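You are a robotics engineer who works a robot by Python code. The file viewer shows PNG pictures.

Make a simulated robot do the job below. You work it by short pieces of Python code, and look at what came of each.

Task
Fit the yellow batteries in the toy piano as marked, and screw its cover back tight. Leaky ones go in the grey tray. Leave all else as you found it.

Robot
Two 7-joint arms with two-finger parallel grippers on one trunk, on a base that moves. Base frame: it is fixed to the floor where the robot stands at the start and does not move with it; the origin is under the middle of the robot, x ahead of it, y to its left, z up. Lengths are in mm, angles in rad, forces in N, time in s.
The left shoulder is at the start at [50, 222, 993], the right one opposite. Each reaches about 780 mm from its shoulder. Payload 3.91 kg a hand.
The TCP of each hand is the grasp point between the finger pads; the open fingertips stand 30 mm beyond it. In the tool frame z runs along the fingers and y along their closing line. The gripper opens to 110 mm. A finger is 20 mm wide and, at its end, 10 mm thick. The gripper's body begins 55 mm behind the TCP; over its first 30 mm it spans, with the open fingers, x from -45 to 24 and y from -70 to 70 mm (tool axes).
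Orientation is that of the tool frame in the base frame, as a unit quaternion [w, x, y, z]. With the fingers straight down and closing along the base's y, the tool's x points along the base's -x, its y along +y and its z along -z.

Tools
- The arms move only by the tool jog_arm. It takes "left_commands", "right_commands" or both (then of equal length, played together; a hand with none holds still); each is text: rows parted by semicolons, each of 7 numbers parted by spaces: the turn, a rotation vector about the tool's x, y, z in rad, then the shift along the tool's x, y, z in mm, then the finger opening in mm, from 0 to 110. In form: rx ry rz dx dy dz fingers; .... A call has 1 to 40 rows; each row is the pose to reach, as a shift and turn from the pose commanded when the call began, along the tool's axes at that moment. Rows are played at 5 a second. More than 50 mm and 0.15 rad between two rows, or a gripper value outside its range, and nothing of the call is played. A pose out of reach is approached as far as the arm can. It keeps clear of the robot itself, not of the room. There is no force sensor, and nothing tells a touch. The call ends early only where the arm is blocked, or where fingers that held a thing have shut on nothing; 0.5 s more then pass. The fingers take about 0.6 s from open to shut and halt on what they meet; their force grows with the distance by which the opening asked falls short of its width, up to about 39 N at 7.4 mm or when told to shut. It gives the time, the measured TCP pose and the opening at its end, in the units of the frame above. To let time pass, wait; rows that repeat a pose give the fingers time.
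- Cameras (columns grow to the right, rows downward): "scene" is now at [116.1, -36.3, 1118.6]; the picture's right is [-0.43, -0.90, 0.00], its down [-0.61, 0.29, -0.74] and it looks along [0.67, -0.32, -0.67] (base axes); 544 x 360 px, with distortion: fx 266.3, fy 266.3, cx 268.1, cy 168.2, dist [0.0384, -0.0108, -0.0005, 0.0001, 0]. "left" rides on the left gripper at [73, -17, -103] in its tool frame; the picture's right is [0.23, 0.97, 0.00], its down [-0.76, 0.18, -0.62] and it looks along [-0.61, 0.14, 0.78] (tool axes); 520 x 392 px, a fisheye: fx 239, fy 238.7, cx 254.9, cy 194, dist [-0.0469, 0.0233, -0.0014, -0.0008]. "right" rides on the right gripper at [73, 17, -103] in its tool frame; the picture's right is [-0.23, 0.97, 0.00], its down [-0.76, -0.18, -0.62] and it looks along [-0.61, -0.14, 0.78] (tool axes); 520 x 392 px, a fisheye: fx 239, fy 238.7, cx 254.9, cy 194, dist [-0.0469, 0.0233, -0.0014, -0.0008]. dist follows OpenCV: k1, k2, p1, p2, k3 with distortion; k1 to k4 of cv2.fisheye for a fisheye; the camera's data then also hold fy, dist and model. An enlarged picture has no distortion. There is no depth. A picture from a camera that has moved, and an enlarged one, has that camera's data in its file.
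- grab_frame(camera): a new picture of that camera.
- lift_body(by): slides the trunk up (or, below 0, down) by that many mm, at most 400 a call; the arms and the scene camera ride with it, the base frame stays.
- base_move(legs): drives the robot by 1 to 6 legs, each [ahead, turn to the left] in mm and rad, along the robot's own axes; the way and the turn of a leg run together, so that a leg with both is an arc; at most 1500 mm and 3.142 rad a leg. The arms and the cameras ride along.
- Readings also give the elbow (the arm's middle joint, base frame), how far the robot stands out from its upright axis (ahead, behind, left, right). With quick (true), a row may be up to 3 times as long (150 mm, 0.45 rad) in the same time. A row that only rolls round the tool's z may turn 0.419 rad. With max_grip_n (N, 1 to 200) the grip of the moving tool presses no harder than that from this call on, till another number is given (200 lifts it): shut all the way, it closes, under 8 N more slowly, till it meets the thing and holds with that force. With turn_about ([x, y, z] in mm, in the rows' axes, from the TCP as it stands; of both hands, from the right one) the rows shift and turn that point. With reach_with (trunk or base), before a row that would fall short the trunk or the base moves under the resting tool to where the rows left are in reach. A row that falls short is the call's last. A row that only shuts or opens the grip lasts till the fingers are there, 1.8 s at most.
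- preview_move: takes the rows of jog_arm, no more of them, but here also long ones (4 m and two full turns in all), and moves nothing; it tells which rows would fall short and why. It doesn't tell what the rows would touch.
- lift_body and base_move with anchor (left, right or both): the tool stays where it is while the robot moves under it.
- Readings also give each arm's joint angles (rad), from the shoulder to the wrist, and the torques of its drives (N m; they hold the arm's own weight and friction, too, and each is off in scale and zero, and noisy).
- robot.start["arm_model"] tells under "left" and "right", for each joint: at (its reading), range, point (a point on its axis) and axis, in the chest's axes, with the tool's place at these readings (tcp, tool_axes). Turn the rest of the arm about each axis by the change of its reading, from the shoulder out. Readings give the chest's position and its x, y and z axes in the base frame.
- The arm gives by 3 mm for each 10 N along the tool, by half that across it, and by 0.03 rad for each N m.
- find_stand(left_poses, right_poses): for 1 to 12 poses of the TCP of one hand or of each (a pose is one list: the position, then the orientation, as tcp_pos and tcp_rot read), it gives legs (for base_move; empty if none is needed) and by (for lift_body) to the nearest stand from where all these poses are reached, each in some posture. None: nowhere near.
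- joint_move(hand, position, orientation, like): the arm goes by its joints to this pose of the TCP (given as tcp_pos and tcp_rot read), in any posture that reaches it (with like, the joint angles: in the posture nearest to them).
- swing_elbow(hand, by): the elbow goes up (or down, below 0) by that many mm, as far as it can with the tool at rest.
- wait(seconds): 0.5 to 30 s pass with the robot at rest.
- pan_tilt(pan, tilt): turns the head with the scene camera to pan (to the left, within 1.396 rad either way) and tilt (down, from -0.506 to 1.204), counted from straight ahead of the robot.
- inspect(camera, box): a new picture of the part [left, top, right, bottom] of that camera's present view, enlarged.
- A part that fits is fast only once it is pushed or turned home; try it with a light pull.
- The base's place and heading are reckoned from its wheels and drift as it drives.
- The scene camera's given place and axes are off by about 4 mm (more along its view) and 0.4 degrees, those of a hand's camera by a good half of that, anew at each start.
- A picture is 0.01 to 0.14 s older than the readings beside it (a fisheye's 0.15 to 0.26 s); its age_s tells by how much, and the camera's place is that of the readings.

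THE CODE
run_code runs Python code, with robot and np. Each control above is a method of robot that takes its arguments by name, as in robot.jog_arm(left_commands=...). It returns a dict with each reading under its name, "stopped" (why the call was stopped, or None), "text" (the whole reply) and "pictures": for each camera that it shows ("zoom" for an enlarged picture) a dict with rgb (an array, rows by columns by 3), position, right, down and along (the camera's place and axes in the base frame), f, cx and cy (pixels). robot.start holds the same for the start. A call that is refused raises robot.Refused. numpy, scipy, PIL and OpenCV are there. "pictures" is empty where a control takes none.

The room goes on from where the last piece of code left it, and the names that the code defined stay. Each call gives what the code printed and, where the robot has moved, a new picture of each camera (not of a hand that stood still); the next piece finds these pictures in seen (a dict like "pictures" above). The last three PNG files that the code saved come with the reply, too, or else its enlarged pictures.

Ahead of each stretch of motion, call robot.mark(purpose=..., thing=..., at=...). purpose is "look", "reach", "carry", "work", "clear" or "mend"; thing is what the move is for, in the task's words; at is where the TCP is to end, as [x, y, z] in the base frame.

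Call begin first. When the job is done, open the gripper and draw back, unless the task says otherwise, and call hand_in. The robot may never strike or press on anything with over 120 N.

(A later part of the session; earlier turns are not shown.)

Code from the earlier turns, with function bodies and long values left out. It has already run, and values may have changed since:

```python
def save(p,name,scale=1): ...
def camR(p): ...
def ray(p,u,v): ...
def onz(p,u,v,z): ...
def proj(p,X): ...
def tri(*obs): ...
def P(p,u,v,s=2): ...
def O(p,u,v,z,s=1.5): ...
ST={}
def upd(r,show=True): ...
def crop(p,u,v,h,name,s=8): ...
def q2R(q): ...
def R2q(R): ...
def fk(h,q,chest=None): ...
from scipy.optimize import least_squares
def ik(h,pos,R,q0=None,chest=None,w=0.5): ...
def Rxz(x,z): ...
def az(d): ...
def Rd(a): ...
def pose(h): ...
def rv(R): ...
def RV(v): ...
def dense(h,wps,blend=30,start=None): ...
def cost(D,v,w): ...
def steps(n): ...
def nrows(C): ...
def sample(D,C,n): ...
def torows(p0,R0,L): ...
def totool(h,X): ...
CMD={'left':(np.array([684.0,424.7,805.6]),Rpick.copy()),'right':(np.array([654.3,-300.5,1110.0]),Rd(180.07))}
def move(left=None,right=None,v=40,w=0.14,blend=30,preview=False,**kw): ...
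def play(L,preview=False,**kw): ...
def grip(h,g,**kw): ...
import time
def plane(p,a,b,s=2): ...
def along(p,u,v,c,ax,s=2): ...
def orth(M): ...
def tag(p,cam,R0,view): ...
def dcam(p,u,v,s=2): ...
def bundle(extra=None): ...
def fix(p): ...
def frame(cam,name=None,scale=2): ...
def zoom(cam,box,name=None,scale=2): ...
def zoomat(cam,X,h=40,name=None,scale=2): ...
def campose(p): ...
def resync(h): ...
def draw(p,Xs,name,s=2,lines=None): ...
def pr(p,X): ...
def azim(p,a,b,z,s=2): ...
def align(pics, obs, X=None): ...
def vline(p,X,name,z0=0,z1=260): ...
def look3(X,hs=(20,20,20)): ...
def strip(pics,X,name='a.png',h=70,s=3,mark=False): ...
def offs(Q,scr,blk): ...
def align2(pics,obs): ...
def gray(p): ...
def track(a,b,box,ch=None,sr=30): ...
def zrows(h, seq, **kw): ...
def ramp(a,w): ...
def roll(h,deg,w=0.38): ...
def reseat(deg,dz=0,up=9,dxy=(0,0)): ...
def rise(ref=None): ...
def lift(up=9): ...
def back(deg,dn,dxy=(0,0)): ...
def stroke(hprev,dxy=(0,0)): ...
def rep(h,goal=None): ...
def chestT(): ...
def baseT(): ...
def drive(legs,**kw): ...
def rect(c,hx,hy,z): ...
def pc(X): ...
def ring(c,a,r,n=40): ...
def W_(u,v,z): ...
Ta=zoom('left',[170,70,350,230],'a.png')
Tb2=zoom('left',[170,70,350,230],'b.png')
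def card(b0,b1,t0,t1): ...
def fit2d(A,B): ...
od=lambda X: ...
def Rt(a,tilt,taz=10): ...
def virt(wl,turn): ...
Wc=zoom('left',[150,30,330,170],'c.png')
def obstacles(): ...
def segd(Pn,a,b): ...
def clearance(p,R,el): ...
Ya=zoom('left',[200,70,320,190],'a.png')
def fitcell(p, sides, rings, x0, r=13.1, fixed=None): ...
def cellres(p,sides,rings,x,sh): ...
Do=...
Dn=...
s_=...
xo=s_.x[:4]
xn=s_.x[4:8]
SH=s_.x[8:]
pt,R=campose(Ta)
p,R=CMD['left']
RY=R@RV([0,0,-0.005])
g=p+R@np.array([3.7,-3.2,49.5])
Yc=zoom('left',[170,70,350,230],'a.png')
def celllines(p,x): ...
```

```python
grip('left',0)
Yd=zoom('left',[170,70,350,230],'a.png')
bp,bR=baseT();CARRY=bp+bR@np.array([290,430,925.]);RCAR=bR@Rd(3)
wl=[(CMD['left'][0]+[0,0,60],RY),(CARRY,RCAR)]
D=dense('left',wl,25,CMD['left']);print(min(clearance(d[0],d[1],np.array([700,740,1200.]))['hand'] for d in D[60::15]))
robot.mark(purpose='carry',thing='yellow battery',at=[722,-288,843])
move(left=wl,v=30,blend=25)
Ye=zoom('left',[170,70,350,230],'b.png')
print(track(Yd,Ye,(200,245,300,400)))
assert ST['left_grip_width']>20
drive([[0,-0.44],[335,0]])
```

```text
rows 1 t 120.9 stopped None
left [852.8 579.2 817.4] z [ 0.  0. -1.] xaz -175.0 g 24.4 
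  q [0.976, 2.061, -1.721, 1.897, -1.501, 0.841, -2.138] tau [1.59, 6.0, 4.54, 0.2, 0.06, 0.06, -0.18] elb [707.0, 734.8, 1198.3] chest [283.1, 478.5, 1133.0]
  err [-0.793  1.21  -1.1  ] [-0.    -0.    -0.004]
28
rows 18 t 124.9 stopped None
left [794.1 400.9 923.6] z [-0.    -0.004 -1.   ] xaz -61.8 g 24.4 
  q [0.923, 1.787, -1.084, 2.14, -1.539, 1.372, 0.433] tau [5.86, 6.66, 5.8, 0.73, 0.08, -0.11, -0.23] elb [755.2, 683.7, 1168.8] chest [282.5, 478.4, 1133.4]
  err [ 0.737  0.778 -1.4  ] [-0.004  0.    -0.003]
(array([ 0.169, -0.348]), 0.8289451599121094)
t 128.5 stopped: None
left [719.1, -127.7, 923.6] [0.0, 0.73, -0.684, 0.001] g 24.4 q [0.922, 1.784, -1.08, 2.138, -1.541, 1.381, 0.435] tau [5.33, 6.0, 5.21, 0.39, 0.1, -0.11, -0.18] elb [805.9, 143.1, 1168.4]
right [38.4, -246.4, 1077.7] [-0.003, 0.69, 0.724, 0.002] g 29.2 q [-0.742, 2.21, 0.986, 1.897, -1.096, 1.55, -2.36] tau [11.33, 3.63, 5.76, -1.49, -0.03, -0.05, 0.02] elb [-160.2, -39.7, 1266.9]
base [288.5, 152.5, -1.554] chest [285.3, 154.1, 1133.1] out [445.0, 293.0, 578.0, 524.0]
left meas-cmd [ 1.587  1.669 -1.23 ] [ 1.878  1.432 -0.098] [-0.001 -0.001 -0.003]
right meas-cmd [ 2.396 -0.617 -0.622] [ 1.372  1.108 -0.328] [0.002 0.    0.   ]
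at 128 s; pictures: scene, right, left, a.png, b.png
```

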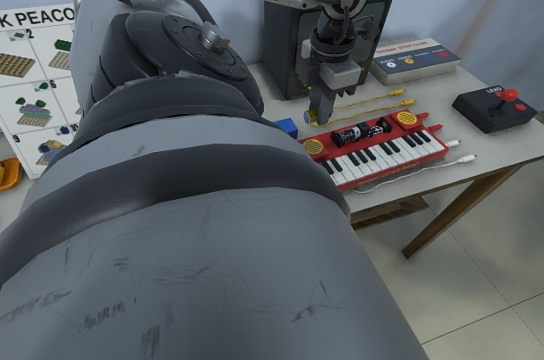

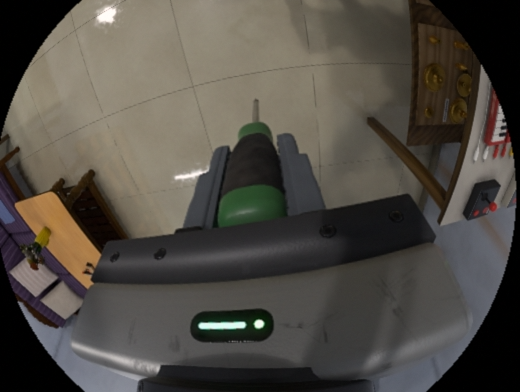

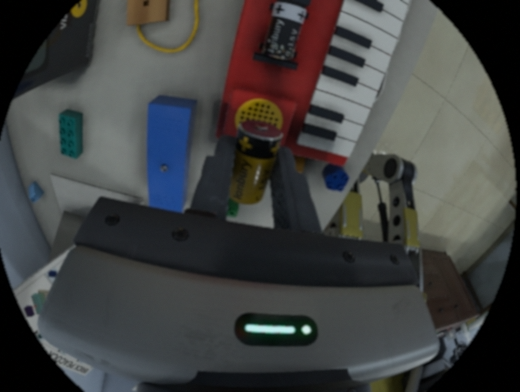

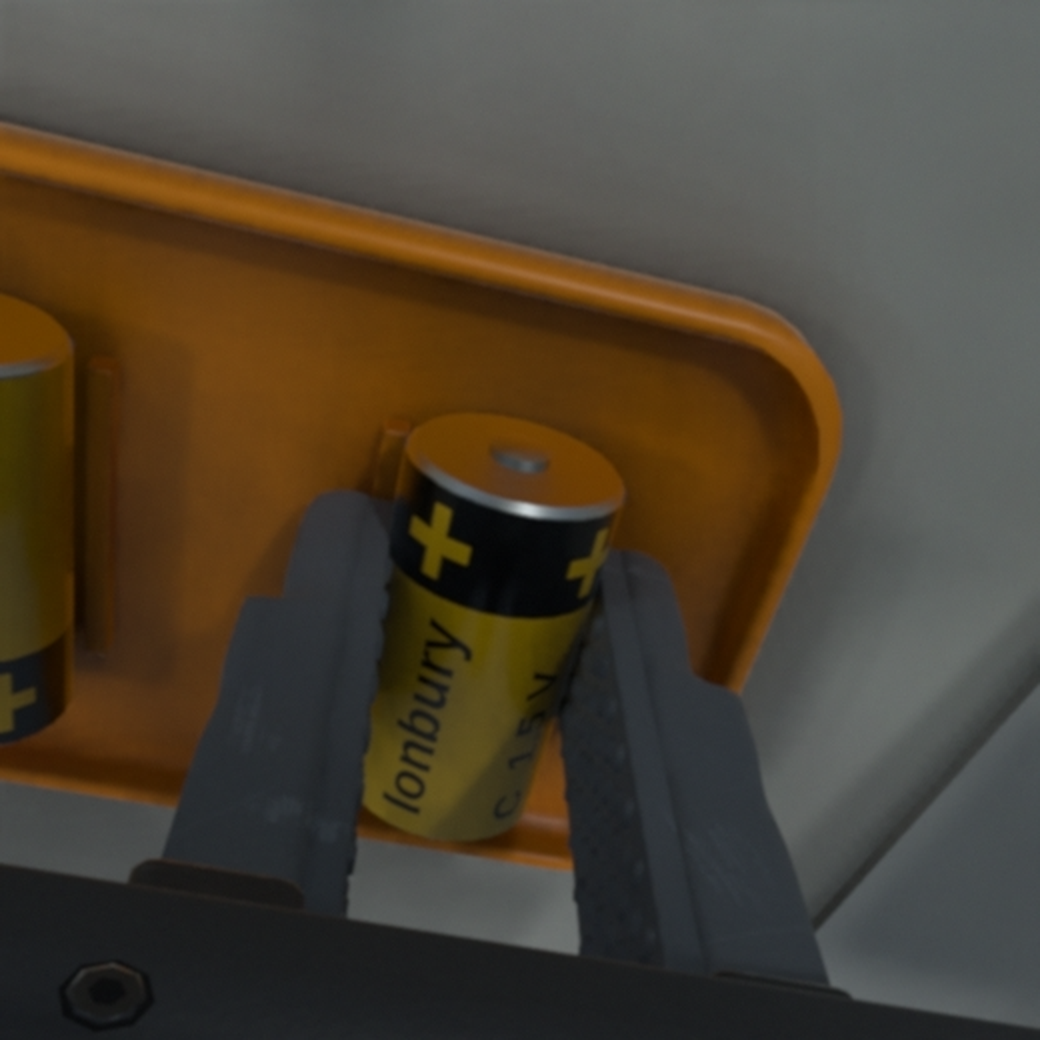

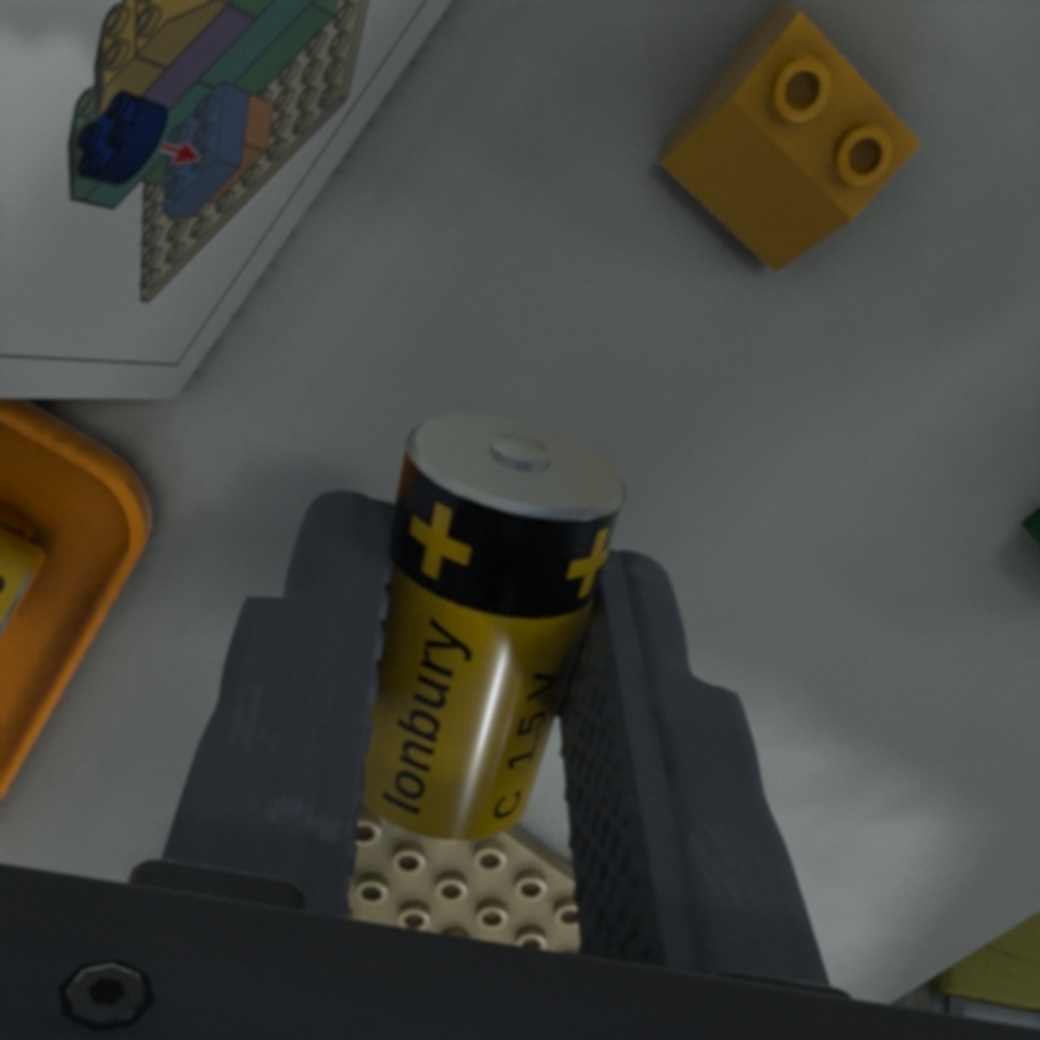

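```python
Za=zoomat('scene',[720,-255,825],45,'a.png');Zb=zoom('left',[230,0,370,70],'b.png')
```

```text
at 128 s; pictures: a.png, b.png
```

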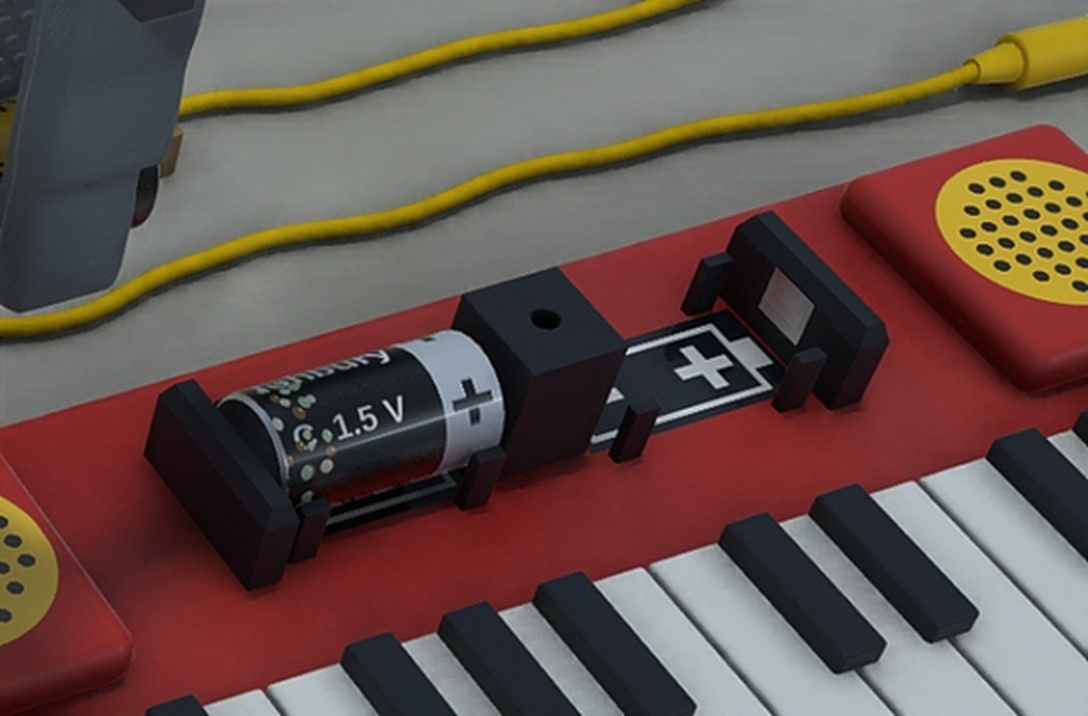

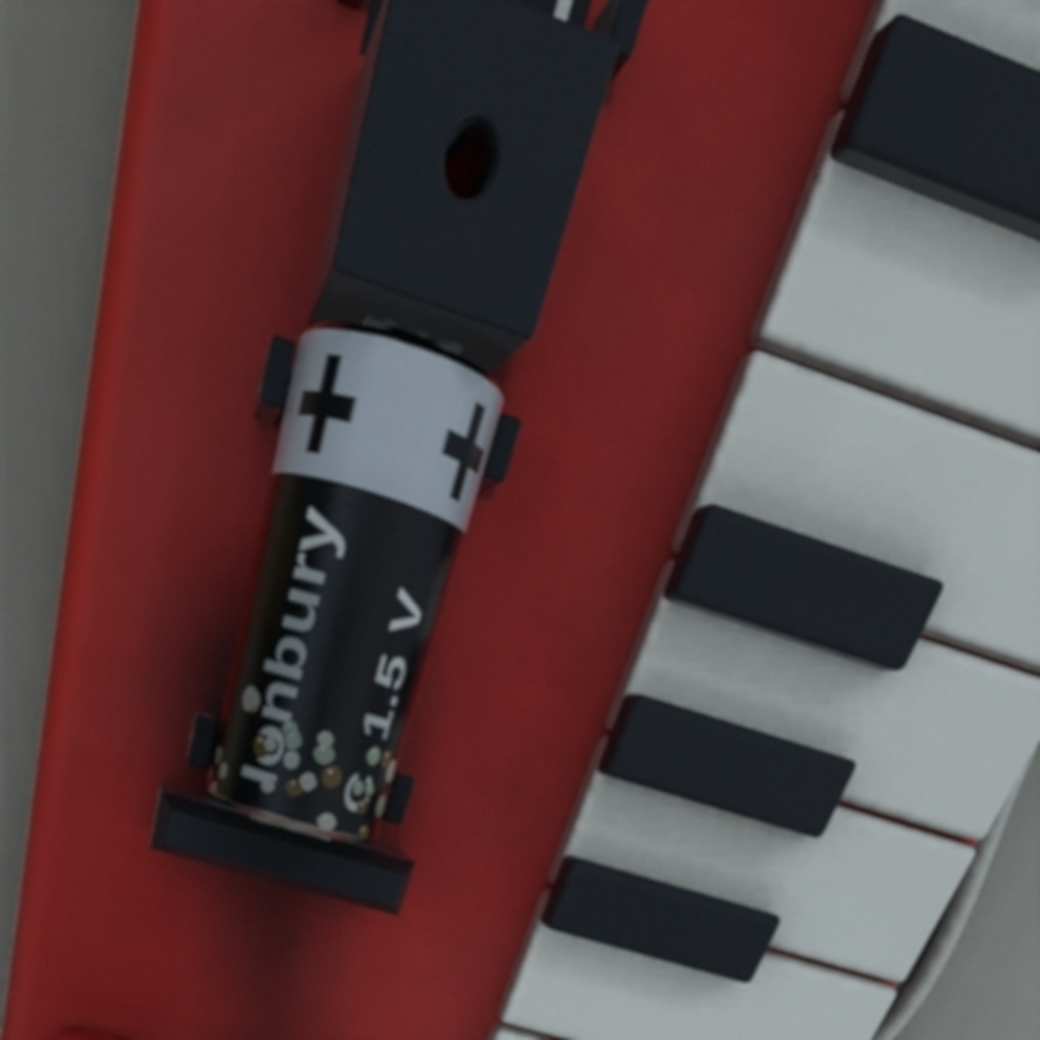

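```python
print(tri(P(Za,545,319),P(Zb,472,157)),O(Zb,472,157,836,2),O(Za,545,319,836,2))
print('dir',azim(Zb,(492,1036),(880,3),812),azim(Zb,(6,1030),(140,5),808),azim(Za,(248,592),(863,401),809.5),azim(Zb,(274,880),(472,157),830))
BORE=O(Zb,472,157,836,2);YAW=azim(Zb,(492,1036),(880,3),812);U=az(YAW);V=az(YAW+90)
RB=Rd(YAW);slot=W_(36.6,0,843)
robot.mark(purpose='carry',thing='yellow battery',at=slot.tolist())
move(left=[(slot+[0,25,55],RB),(slot+[0,0,32],RB)],v=30,blend=20)
Aa=zoom('left',[170,70,350,230],'a.png');Ab=zoomat('scene',slot-[0,0,10],30,'b.png')
```

```text
(array([ 720.223, -248.285,  838.436]), [0.33, 0.33]) [ 719.806 -249.209  836.   ] [ 722.455 -249.968  836.   ]
dir -86.43951199472919 -86.04192029162571 -86.13994364185409 -87.94539011451191
rows 8 t 130.5 stopped None
left [ 724.1 -286.5  874.5] z [ 0.001 -0.001 -1.   ] xaz -86.3 g 24.4 
  q [0.984, 1.176, -1.011, 1.515, -1.787, 1.569, 0.328] tau [10.62, 5.22, 6.58, 1.96, 0.12, -0.14, -0.18] elb [779.1, -4.5, 1071.1] chest [287.1, 153.6, 1132.4]
  err [ 2.021 -0.761 -0.5  ] [-0.001 -0.001  0.003]
at 131 s; pictures: scene, left, a.png, b.png
```

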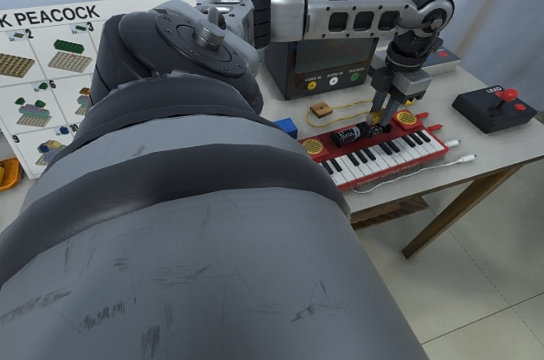

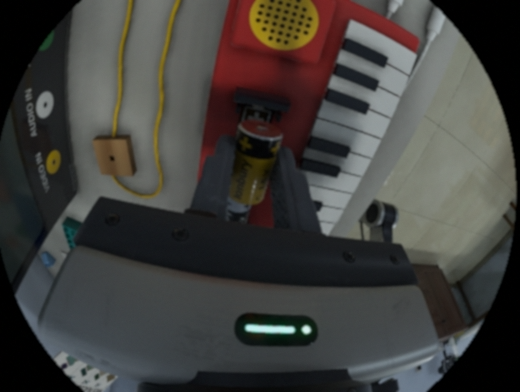

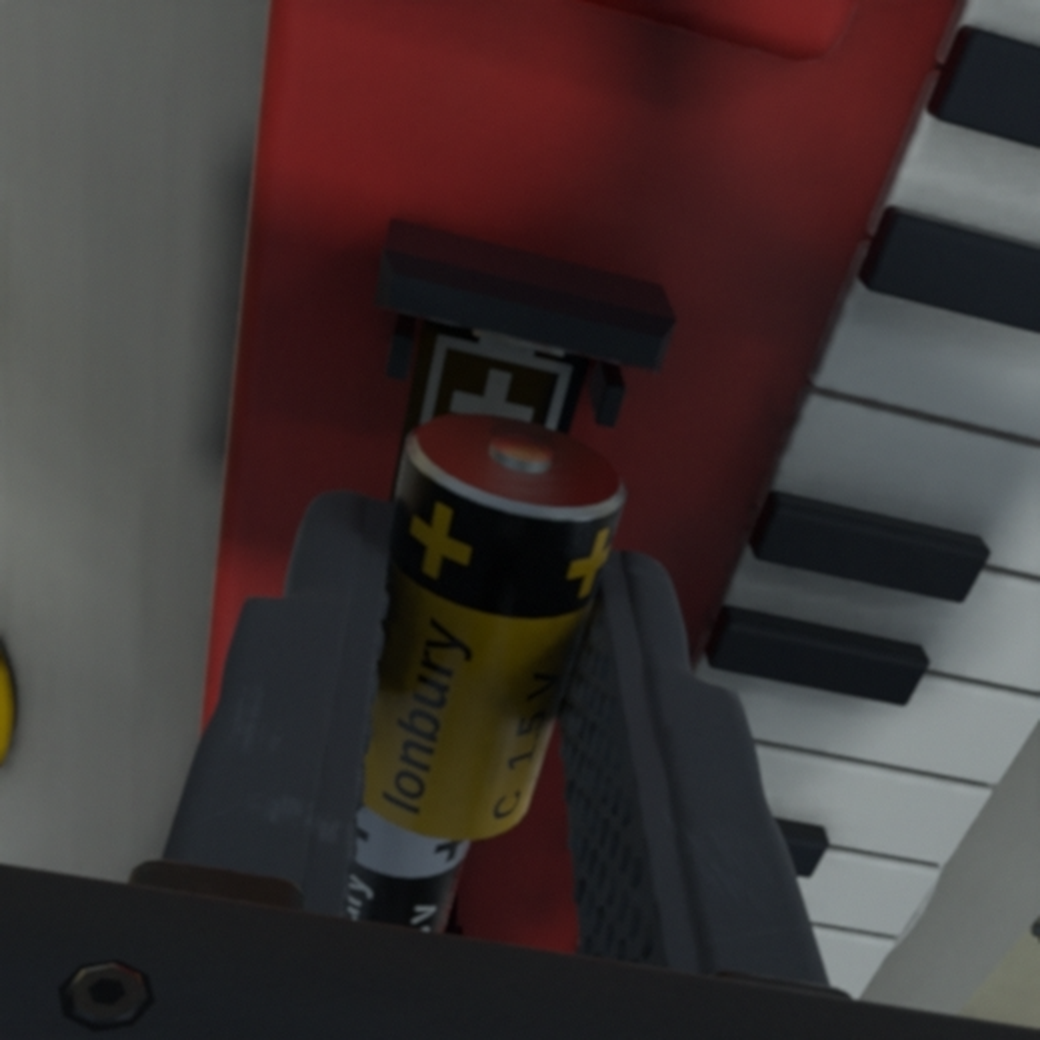

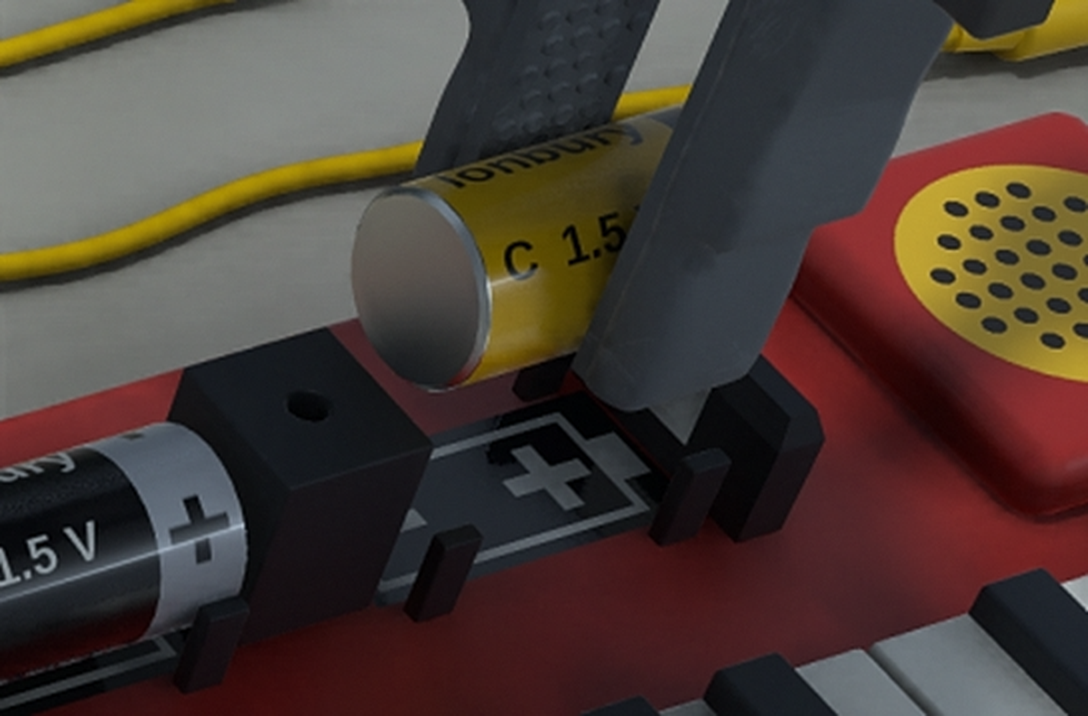

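```python
def toolpts(p,obs):
    pt,R=campose(p);return np.array([R.T@(O(p,u,v,z,2)-pt) for u,v,z in obs])
def relfit(Xt,p,obs,x0=(0,0,30,0)):
    pt,R=campose(p);obs=np.array(obs,float)
    def f(x): return ((proj(p,(Xt@RV([0,0,x[3]]).T+x[:3])@R.T+pt)+.5)*2-.5-obs).ravel()
    s_=least_squares(f,np.array(x0,float));print('shift in tool',s_.x[:3],'yaw %.4f'%s_.x[3],'res px',np.round(s_.fun));return s_.x
XT=toolpts(Ta,[(374,317,809.5),(691,391,809.5),(709,440,824),(686,498,827),(351,427,824),(862,511,812.2),(958,850,817.5),(988,810,817.5)])
x=relfit(XT,Aa,[(392,219),(662,286),(676,320),(657,370),(376,306),(812,385),(961,602),(991,555)])
Dn2=(Ye,[(401,470),(390,555),(622,510),(597,595),(528,790)],{'band':[(420,592),(480,612),(540,618),(580,610)],'neg':[(400,828),(455,839),(500,832)],'top':[(450,413),(520,419),(590,445)],'lab':[(440,487),(500,511),(560,521),(605,517)]})
s_=least_squares(lambda x:np.r_[cellres(*Dn2,x,SH),(x[1]-xo[1])/.1],[0,0,20,0.]);xn2=s_.x;print(xo,xn2,s_.fun.std())
print('nub old/new px dv',470-454, 'cam-cmd',campose(Aa)[0]-CMD['left'][0],rv(campose(Aa)[1]@CMD['left'][1].T),campose(Ta)[1][:,2],campose(Aa)[1][:,2])
```

```text
shift in tool [-0.514  6.233 46.093] yaw -0.1699 res px [  9.  33.  -5. -19.  -7. -23.   1. -24.  17.  29.   3. -43.  -5.  26.
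 -17.  32.]
[-1.888  0.844 19.998 -0.003] [-0.802  0.836 21.876 -0.007] 0.24053267187320626
nub old/new px dv 16 cam-cmd [-0.351 -1.058  1.284] [ 0.002 -0.001  0.003] [ 0.002 -0.003 -1.   ] [ 0.001  0.002 -1.   ]
at 131 s; pictures: none, as the robot has not moved
```

```python
x=relfit(XT,Aa,[(392,219),(662,286),(676,320),(657,370),(376,306),(812,385),(906,704),(929,662)])
seatc=RV([0,0,x[3]])@xo[:3]+x[:3];print('move in tool',seatc-xn2[:3])
# cross-check in the head camera: end face centre against the post
(q,),_=align([Ab],[(310,406)],BORE)
o,d=ray(*P(q,418,292));X=o+d*(((BORE-o)@V)-(seatc-xn2[:3])[1]*-1)/(d@V);print('neg face',pc(X),'post corner',pc(O(q,432,445,836,2)),pc(O(q,329,327,836,2)),pc(O(q,293,489,836,2)))
(q2,),_=align([Za],[(545,319)],BORE)
for k in[(333,420)]: pass
draw(q2,[],'a.png',lines=[ring(W_(u,0,822.3),U,12.7) for u in(-61,-27.3,-14.9)])
draw(q,[],'b.png',lines=[ring(W_(12.2,0,z_),U,12.4) for z_ in(822.3,853)])
```

```text
shift in tool [ 2.898  0.101 33.836] yaw -0.0091 res px [ 1.  1.  0. -2. -1. -3. -0. -3. -0.  2. -1.  4. -1. -1.  1.  2.]
move in tool [ 1.82   0.126 31.958]
neg face [ 10.737   0.126 851.167] post corner [ 10.114 -11.527 836.   ] [ 10.629  11.634 836.   ] [-10.488 -11.984 836.   ]
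at 131 s; pictures: a.png, b.png
```

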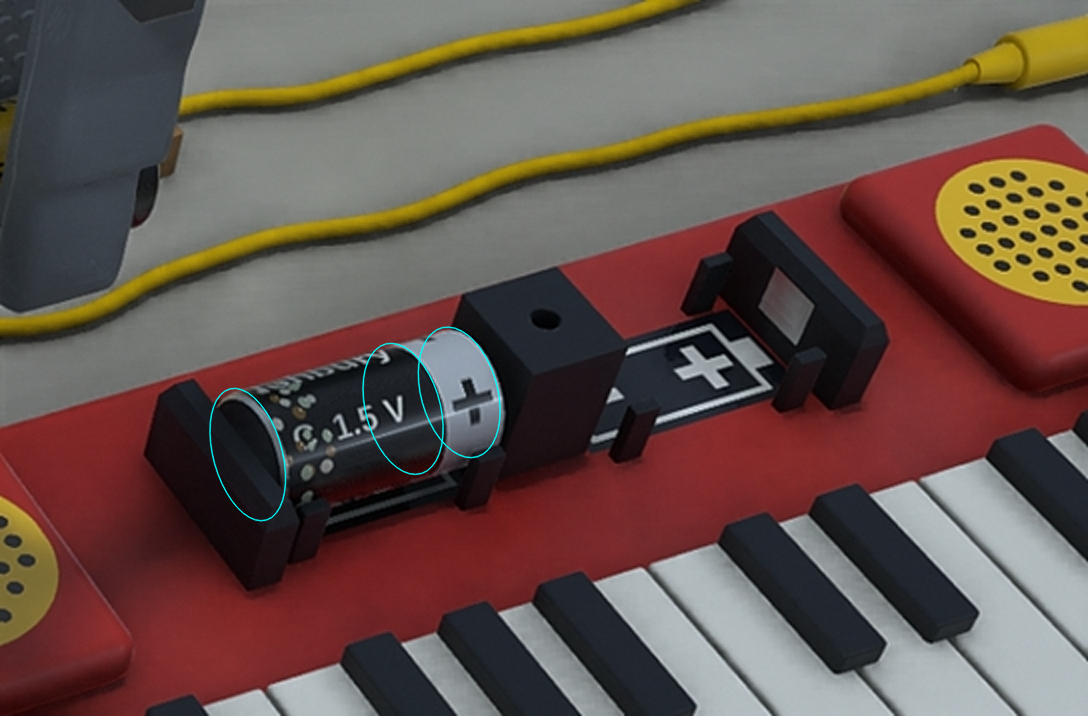

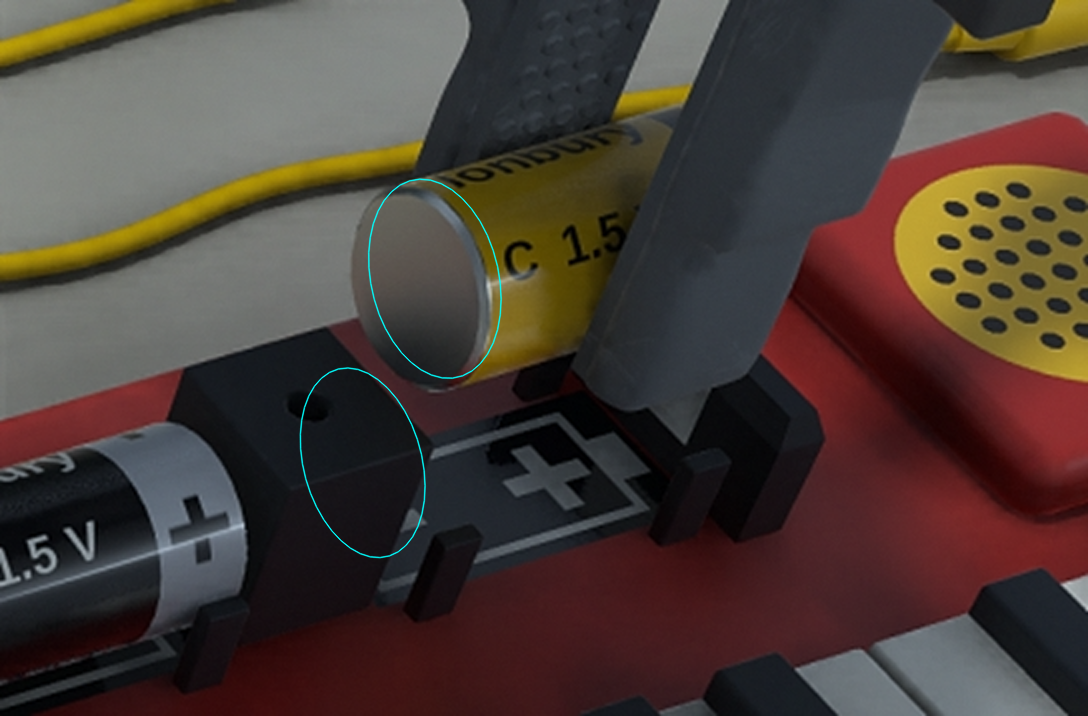

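```python
p,R=CMD['left'];RB=R@RV([0,0,-0.005]);SEAT1=p+R@np.array([1.7,0.1,31.5])
robot.mark(purpose='carry',thing='yellow battery',at=SEAT1.tolist())
play({'left':[(SEAT1+[0,0,dz],RB,0) for dz in(30,26,20,15,12)]})
Ac=zoom('left',[170,70,350,230],'a.png');Ad=zoomat('scene',slot-[0,0,10],30,'b.png')
pt,R=campose(Ac)
draw(Ac,(XT+[1.1,0,14.3])@R.T+pt,'a.png')
```

```text
rows 5 t 131.9 stopped None
left [ 723.7 -288.9  854.7] z [ 0.001 -0.001 -1.   ] xaz -86.4 g 24.4 
  q [0.953, 1.162, -1.023, 1.492, -1.801, 1.522, 0.318] tau [9.12, 5.5, 5.54, 1.34, 0.14, 0.48, -0.21] elb [776.7, -4.1, 1062.1] chest [287.1, 153.4, 1132.4]
  err [ 1.616 -1.458 -0.8  ] [-0.001 -0.001 -0.003]
at 132 s; pictures: scene, left, b.png, a.png
```

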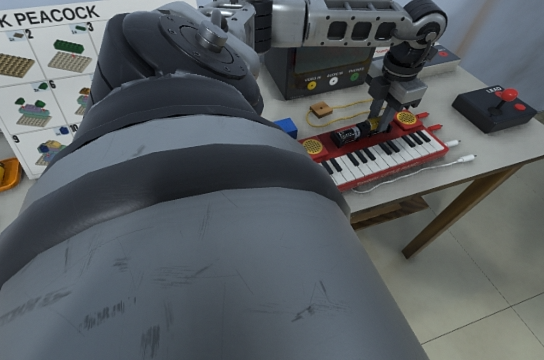

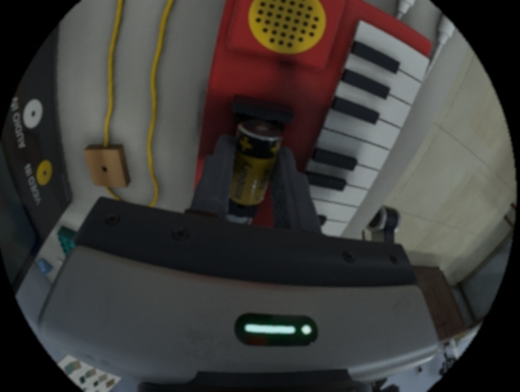

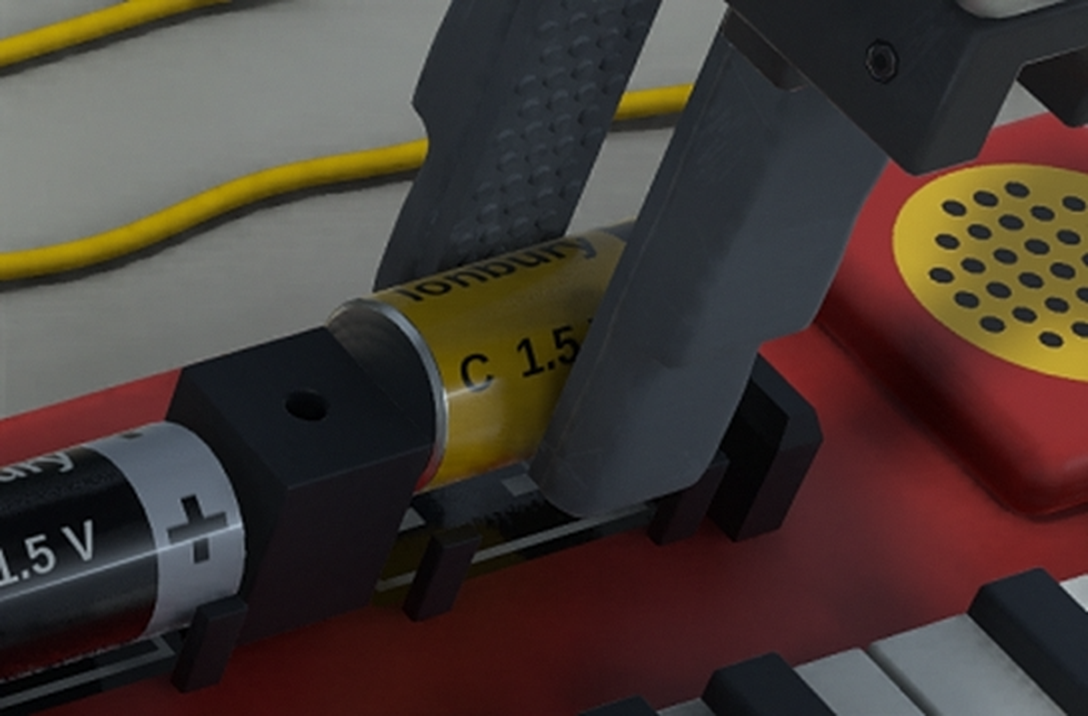

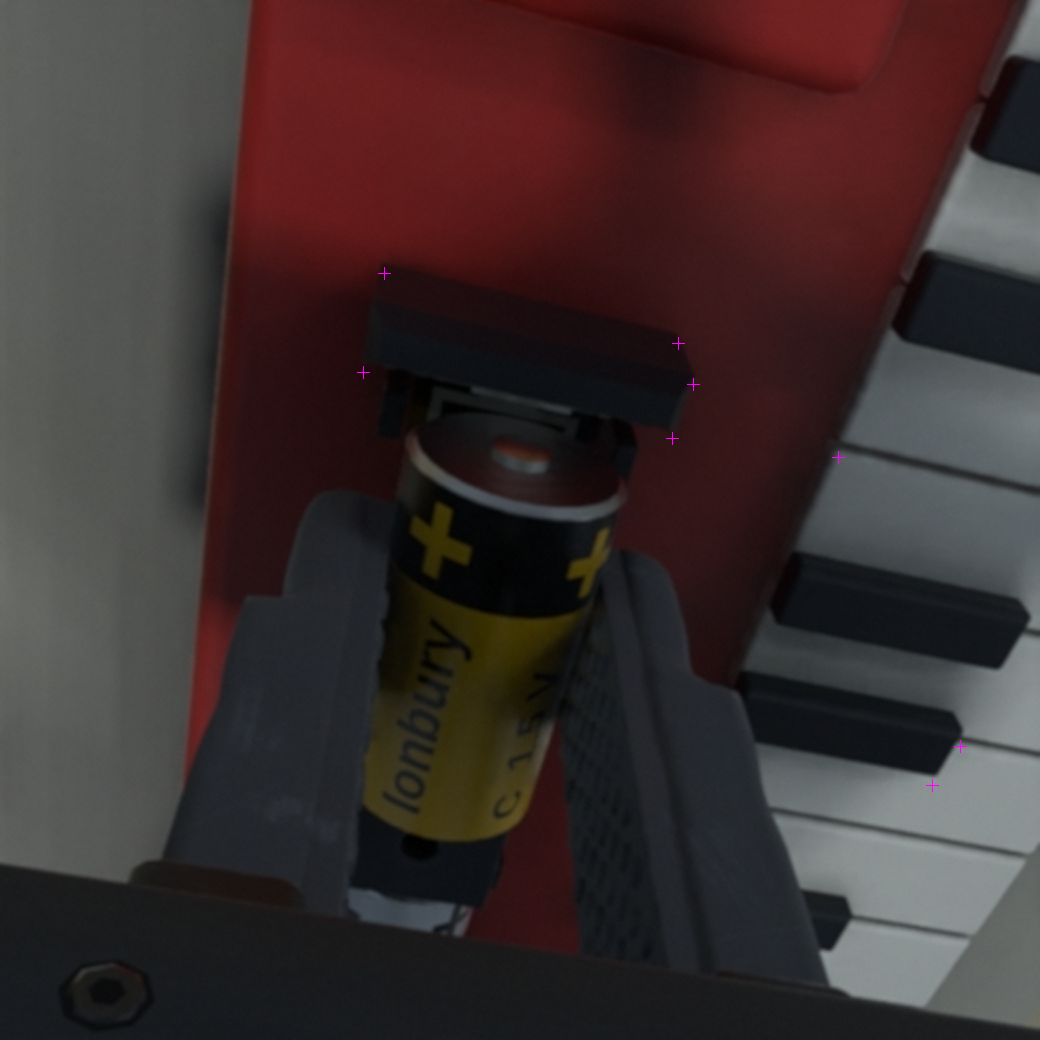

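```python
time.sleep(1)
Ac2=zoom('left',[170,70,350,230]);print(track(Ac,Ac2,(170,120,360,230)),track(Ye,Ac2,(200,245,240,295)))
x=relfit(XT,Ac,[(384,262),(677,333),(693,374),(672,428),(362,362),(840,442),(934,776),(963,734)],(0,0,14,0))
seatc=RV([0,0,x[3]])@xo[:3]+x[:3];print('move in tool',seatc-xn2[:3])
print(campose(Aa)[0],campose(Ac)[0],campose(Ac2)[0],campose(Ac2)[1][:,2])
(q,),_=align([Ab],[(308,404)],BORE)
(q,),_=align([Ad],[(308,404)],BORE)
draw(q,[],'b.png',lines=[ring(W_(13,0,833),U,12.7)])
def bright(p,name,g=0.55,s=2): save((255*(p['rgb']/255.)**g).astype(np.uint8),name,s)
bright(zoom('left',[225,100,295,170]),'a.png')
```

```text
(array([-0.006, -0.008]), 0.9984486103057861) (array([0.212, 0.085]), 0.9693120121955872)
shift in tool [ 2.084 -0.101 15.116] yaw -0.0062 res px [-1.  1.  1. -1.  0. -2.  0. -1.  1. -0. -1.  3.  1. -1. -1.  1.]
move in tool [ 1.004 -0.082 13.239]
[ 721.727 -286.797  876.284] [ 722.92  -288.164  857.879] [ 722.92  -288.164  857.879] [ 0.002 -0.001 -1.   ]
at 132 s; pictures: b.png, a.png
```

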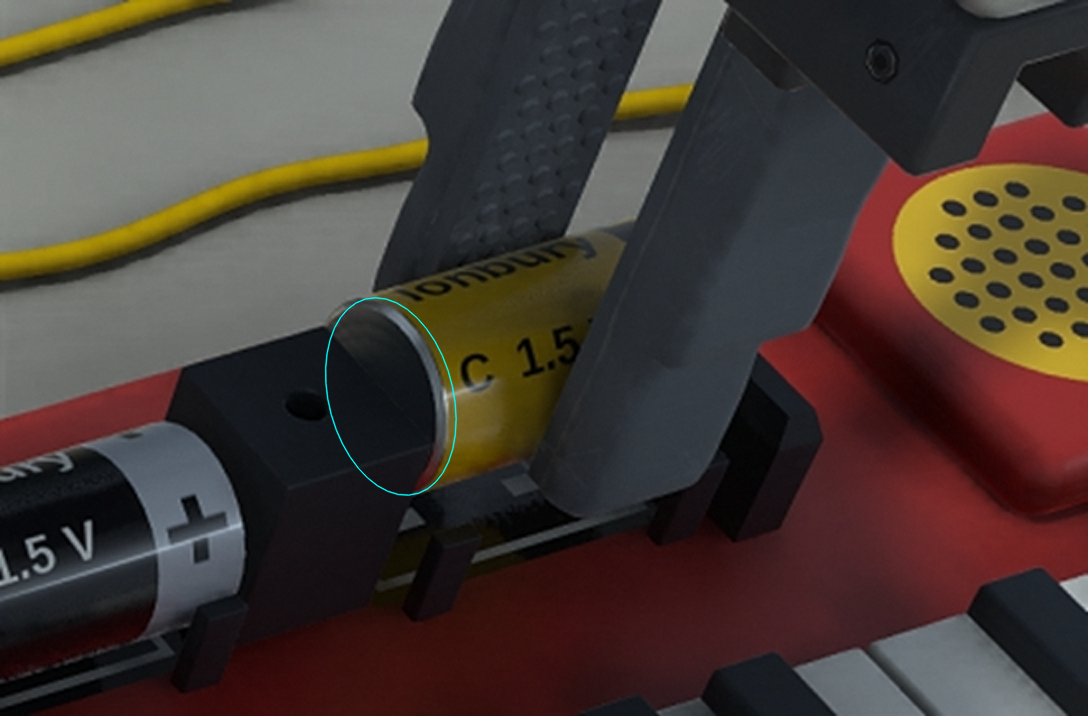

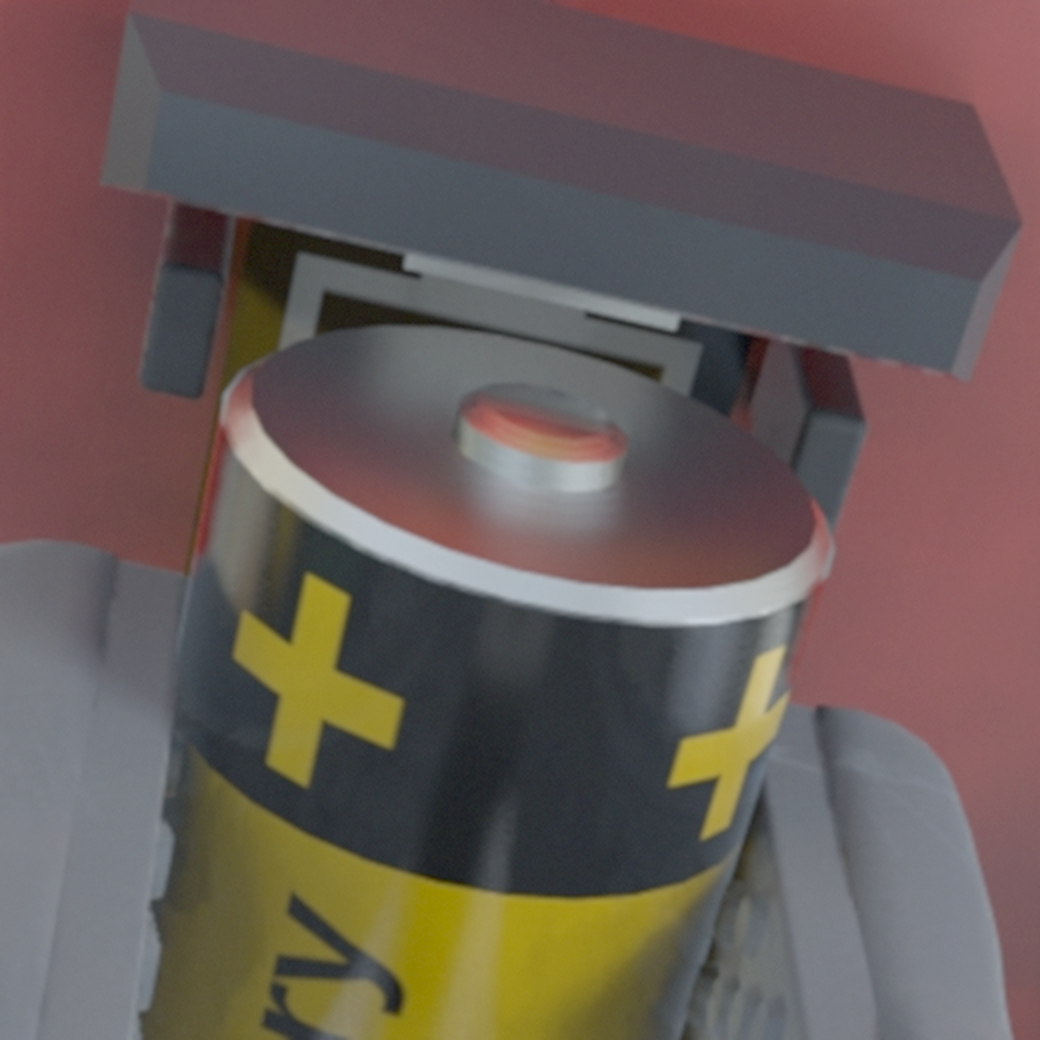

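```python
SEAT1=SEAT1+RB@np.array([0.6,0,0])
robot.mark(purpose='work',thing='yellow battery',at=(SEAT1-[0,0,4]).tolist())
play({'left':[(SEAT1+[0,0,dz],RB,0) for dz in(11,8,5,2,-1,-4)]})
Ae=zoom('left',[170,70,350,230],'a.png');Af=zoomat('scene',slot-[0,0,10],30,'b.png')
pt,R=campose(Ae)
draw(Ae,(XT+[1.1,0,1.9])@R.T+pt,'a.png')
```

```text
rows 6 t 133.3 stopped None
left [ 723.8 -289.1  843.1] z [ 0.001  0.001 -1.   ] xaz -86.4 g 24.4 
  q [0.932, 1.147, -1.031, 1.47, -1.813, 1.494, 0.312] tau [8.01, 3.79, 3.86, 0.99, 0.08, -0.33, -0.16] elb [775.0, -5.0, 1062.2] chest [286.7, 154.0, 1132.5]
  err [ 1.675 -1.06   3.6  ] [ 0.001 -0.001 -0.003]
at 133 s; pictures: scene, left, b.png, a.png
```

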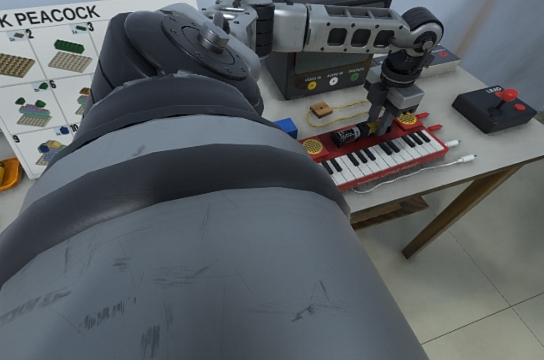

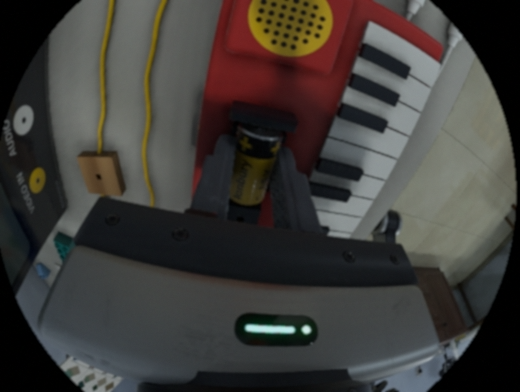

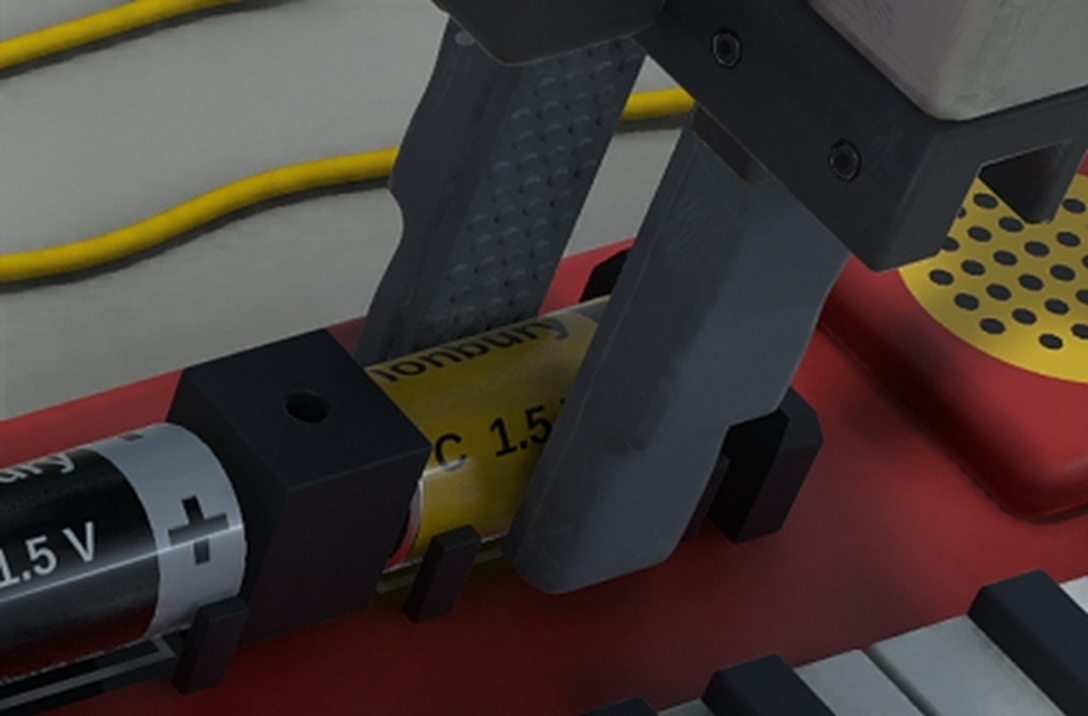

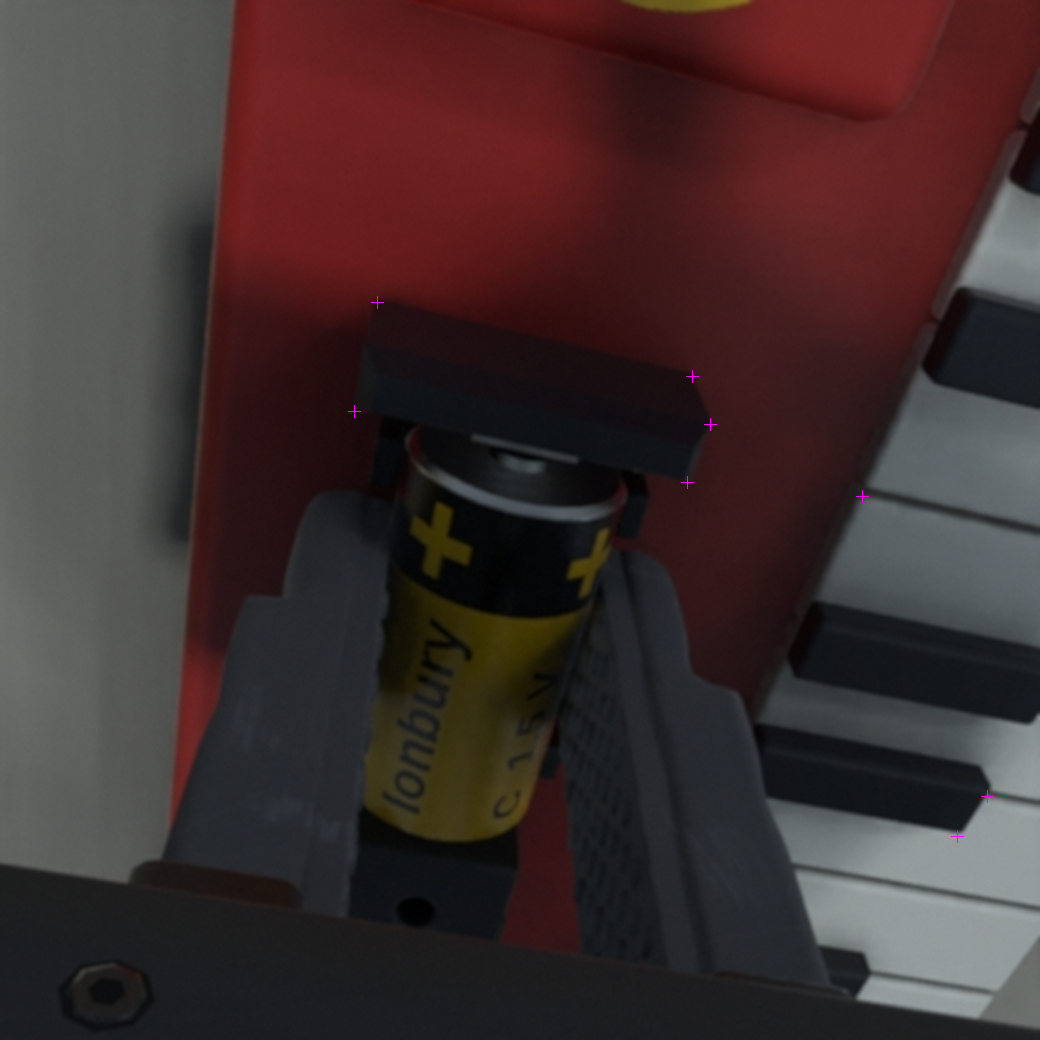

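```python
def cmp_(a,b,sa,sb):
    print('holder in hand cam',track(a,b,(370,290,500,420),sr=15)[0],track(a,b,(170,140,360,205),sr=15)[0],'cell',track(a,b,(200,245,240,295),sr=10)[0],'| scene cell',track(sa,sb,(212,200,275,242),sr=14)[0],'post',track(sa,sb,(80,155,175,220),sr=14)[0])
play({'left':[(SEAT1+[0,0,-7.5],RB,0)]})
Ag=zoom('left',[170,70,350,230]);Ah=zoomat('scene',slot-[0,0,10],30);cmp_(Ae,Ag,Af,Ah)
play({'left':[(SEAT1+[0,0,dz],RB,0) for dz in(-3,0.8)]})
Ai=zoom('left',[170,70,350,230],'a.png');Aj=zoomat('scene',slot-[0,0,10],30,'b.png');cmp_(Ag,Ai,Ah,Aj)
```

```text
rows 1 t 133.8 stopped None
left [ 723.8 -289.   843. ] z [ 0.004  0.002 -1.   ] xaz -86.4 g 24.4 
  q [0.93, 1.145, -1.031, 1.466, -1.815, 1.492, 0.311] tau [6.06, 2.88, 2.37, 1.12, 0.04, -0.43, -0.24] elb [777.0, -6.7, 1058.7] chest [286.6, 155.3, 1134.1]
  err [ 1.675 -0.96   7.   ] [ 0.002 -0.004 -0.003]
holder in hand cam [1.631 3.34 ] [0.326 1.95 ] cell [0.031 0.018] | scene cell [-0.15   1.295] post [0.147 1.142]
rows 2 t 134.8 stopped None
left [ 723.8 -289.1  843.1] z [ 0.001  0.001 -1.   ] xaz -86.4 g 24.4 
  q [0.932, 1.148, -1.031, 1.473, -1.812, 1.496, 0.314] tau [12.31, 6.94, 7.37, 2.58, 0.26, 0.27, -0.07] elb [775.1, -6.1, 1060.7] chest [287.2, 153.4, 1133.8]
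  err [ 1.675 -1.06  -1.2  ] [ 0.001 -0.001 -0.005]
holder in hand cam [-0.045 -0.232] [-0.091 -0.187] cell [0.023 0.001] | scene cell [ 0.255 -2.215] post [-0.219 -1.925]
at 135 s; pictures: scene, a.png, b.png
```

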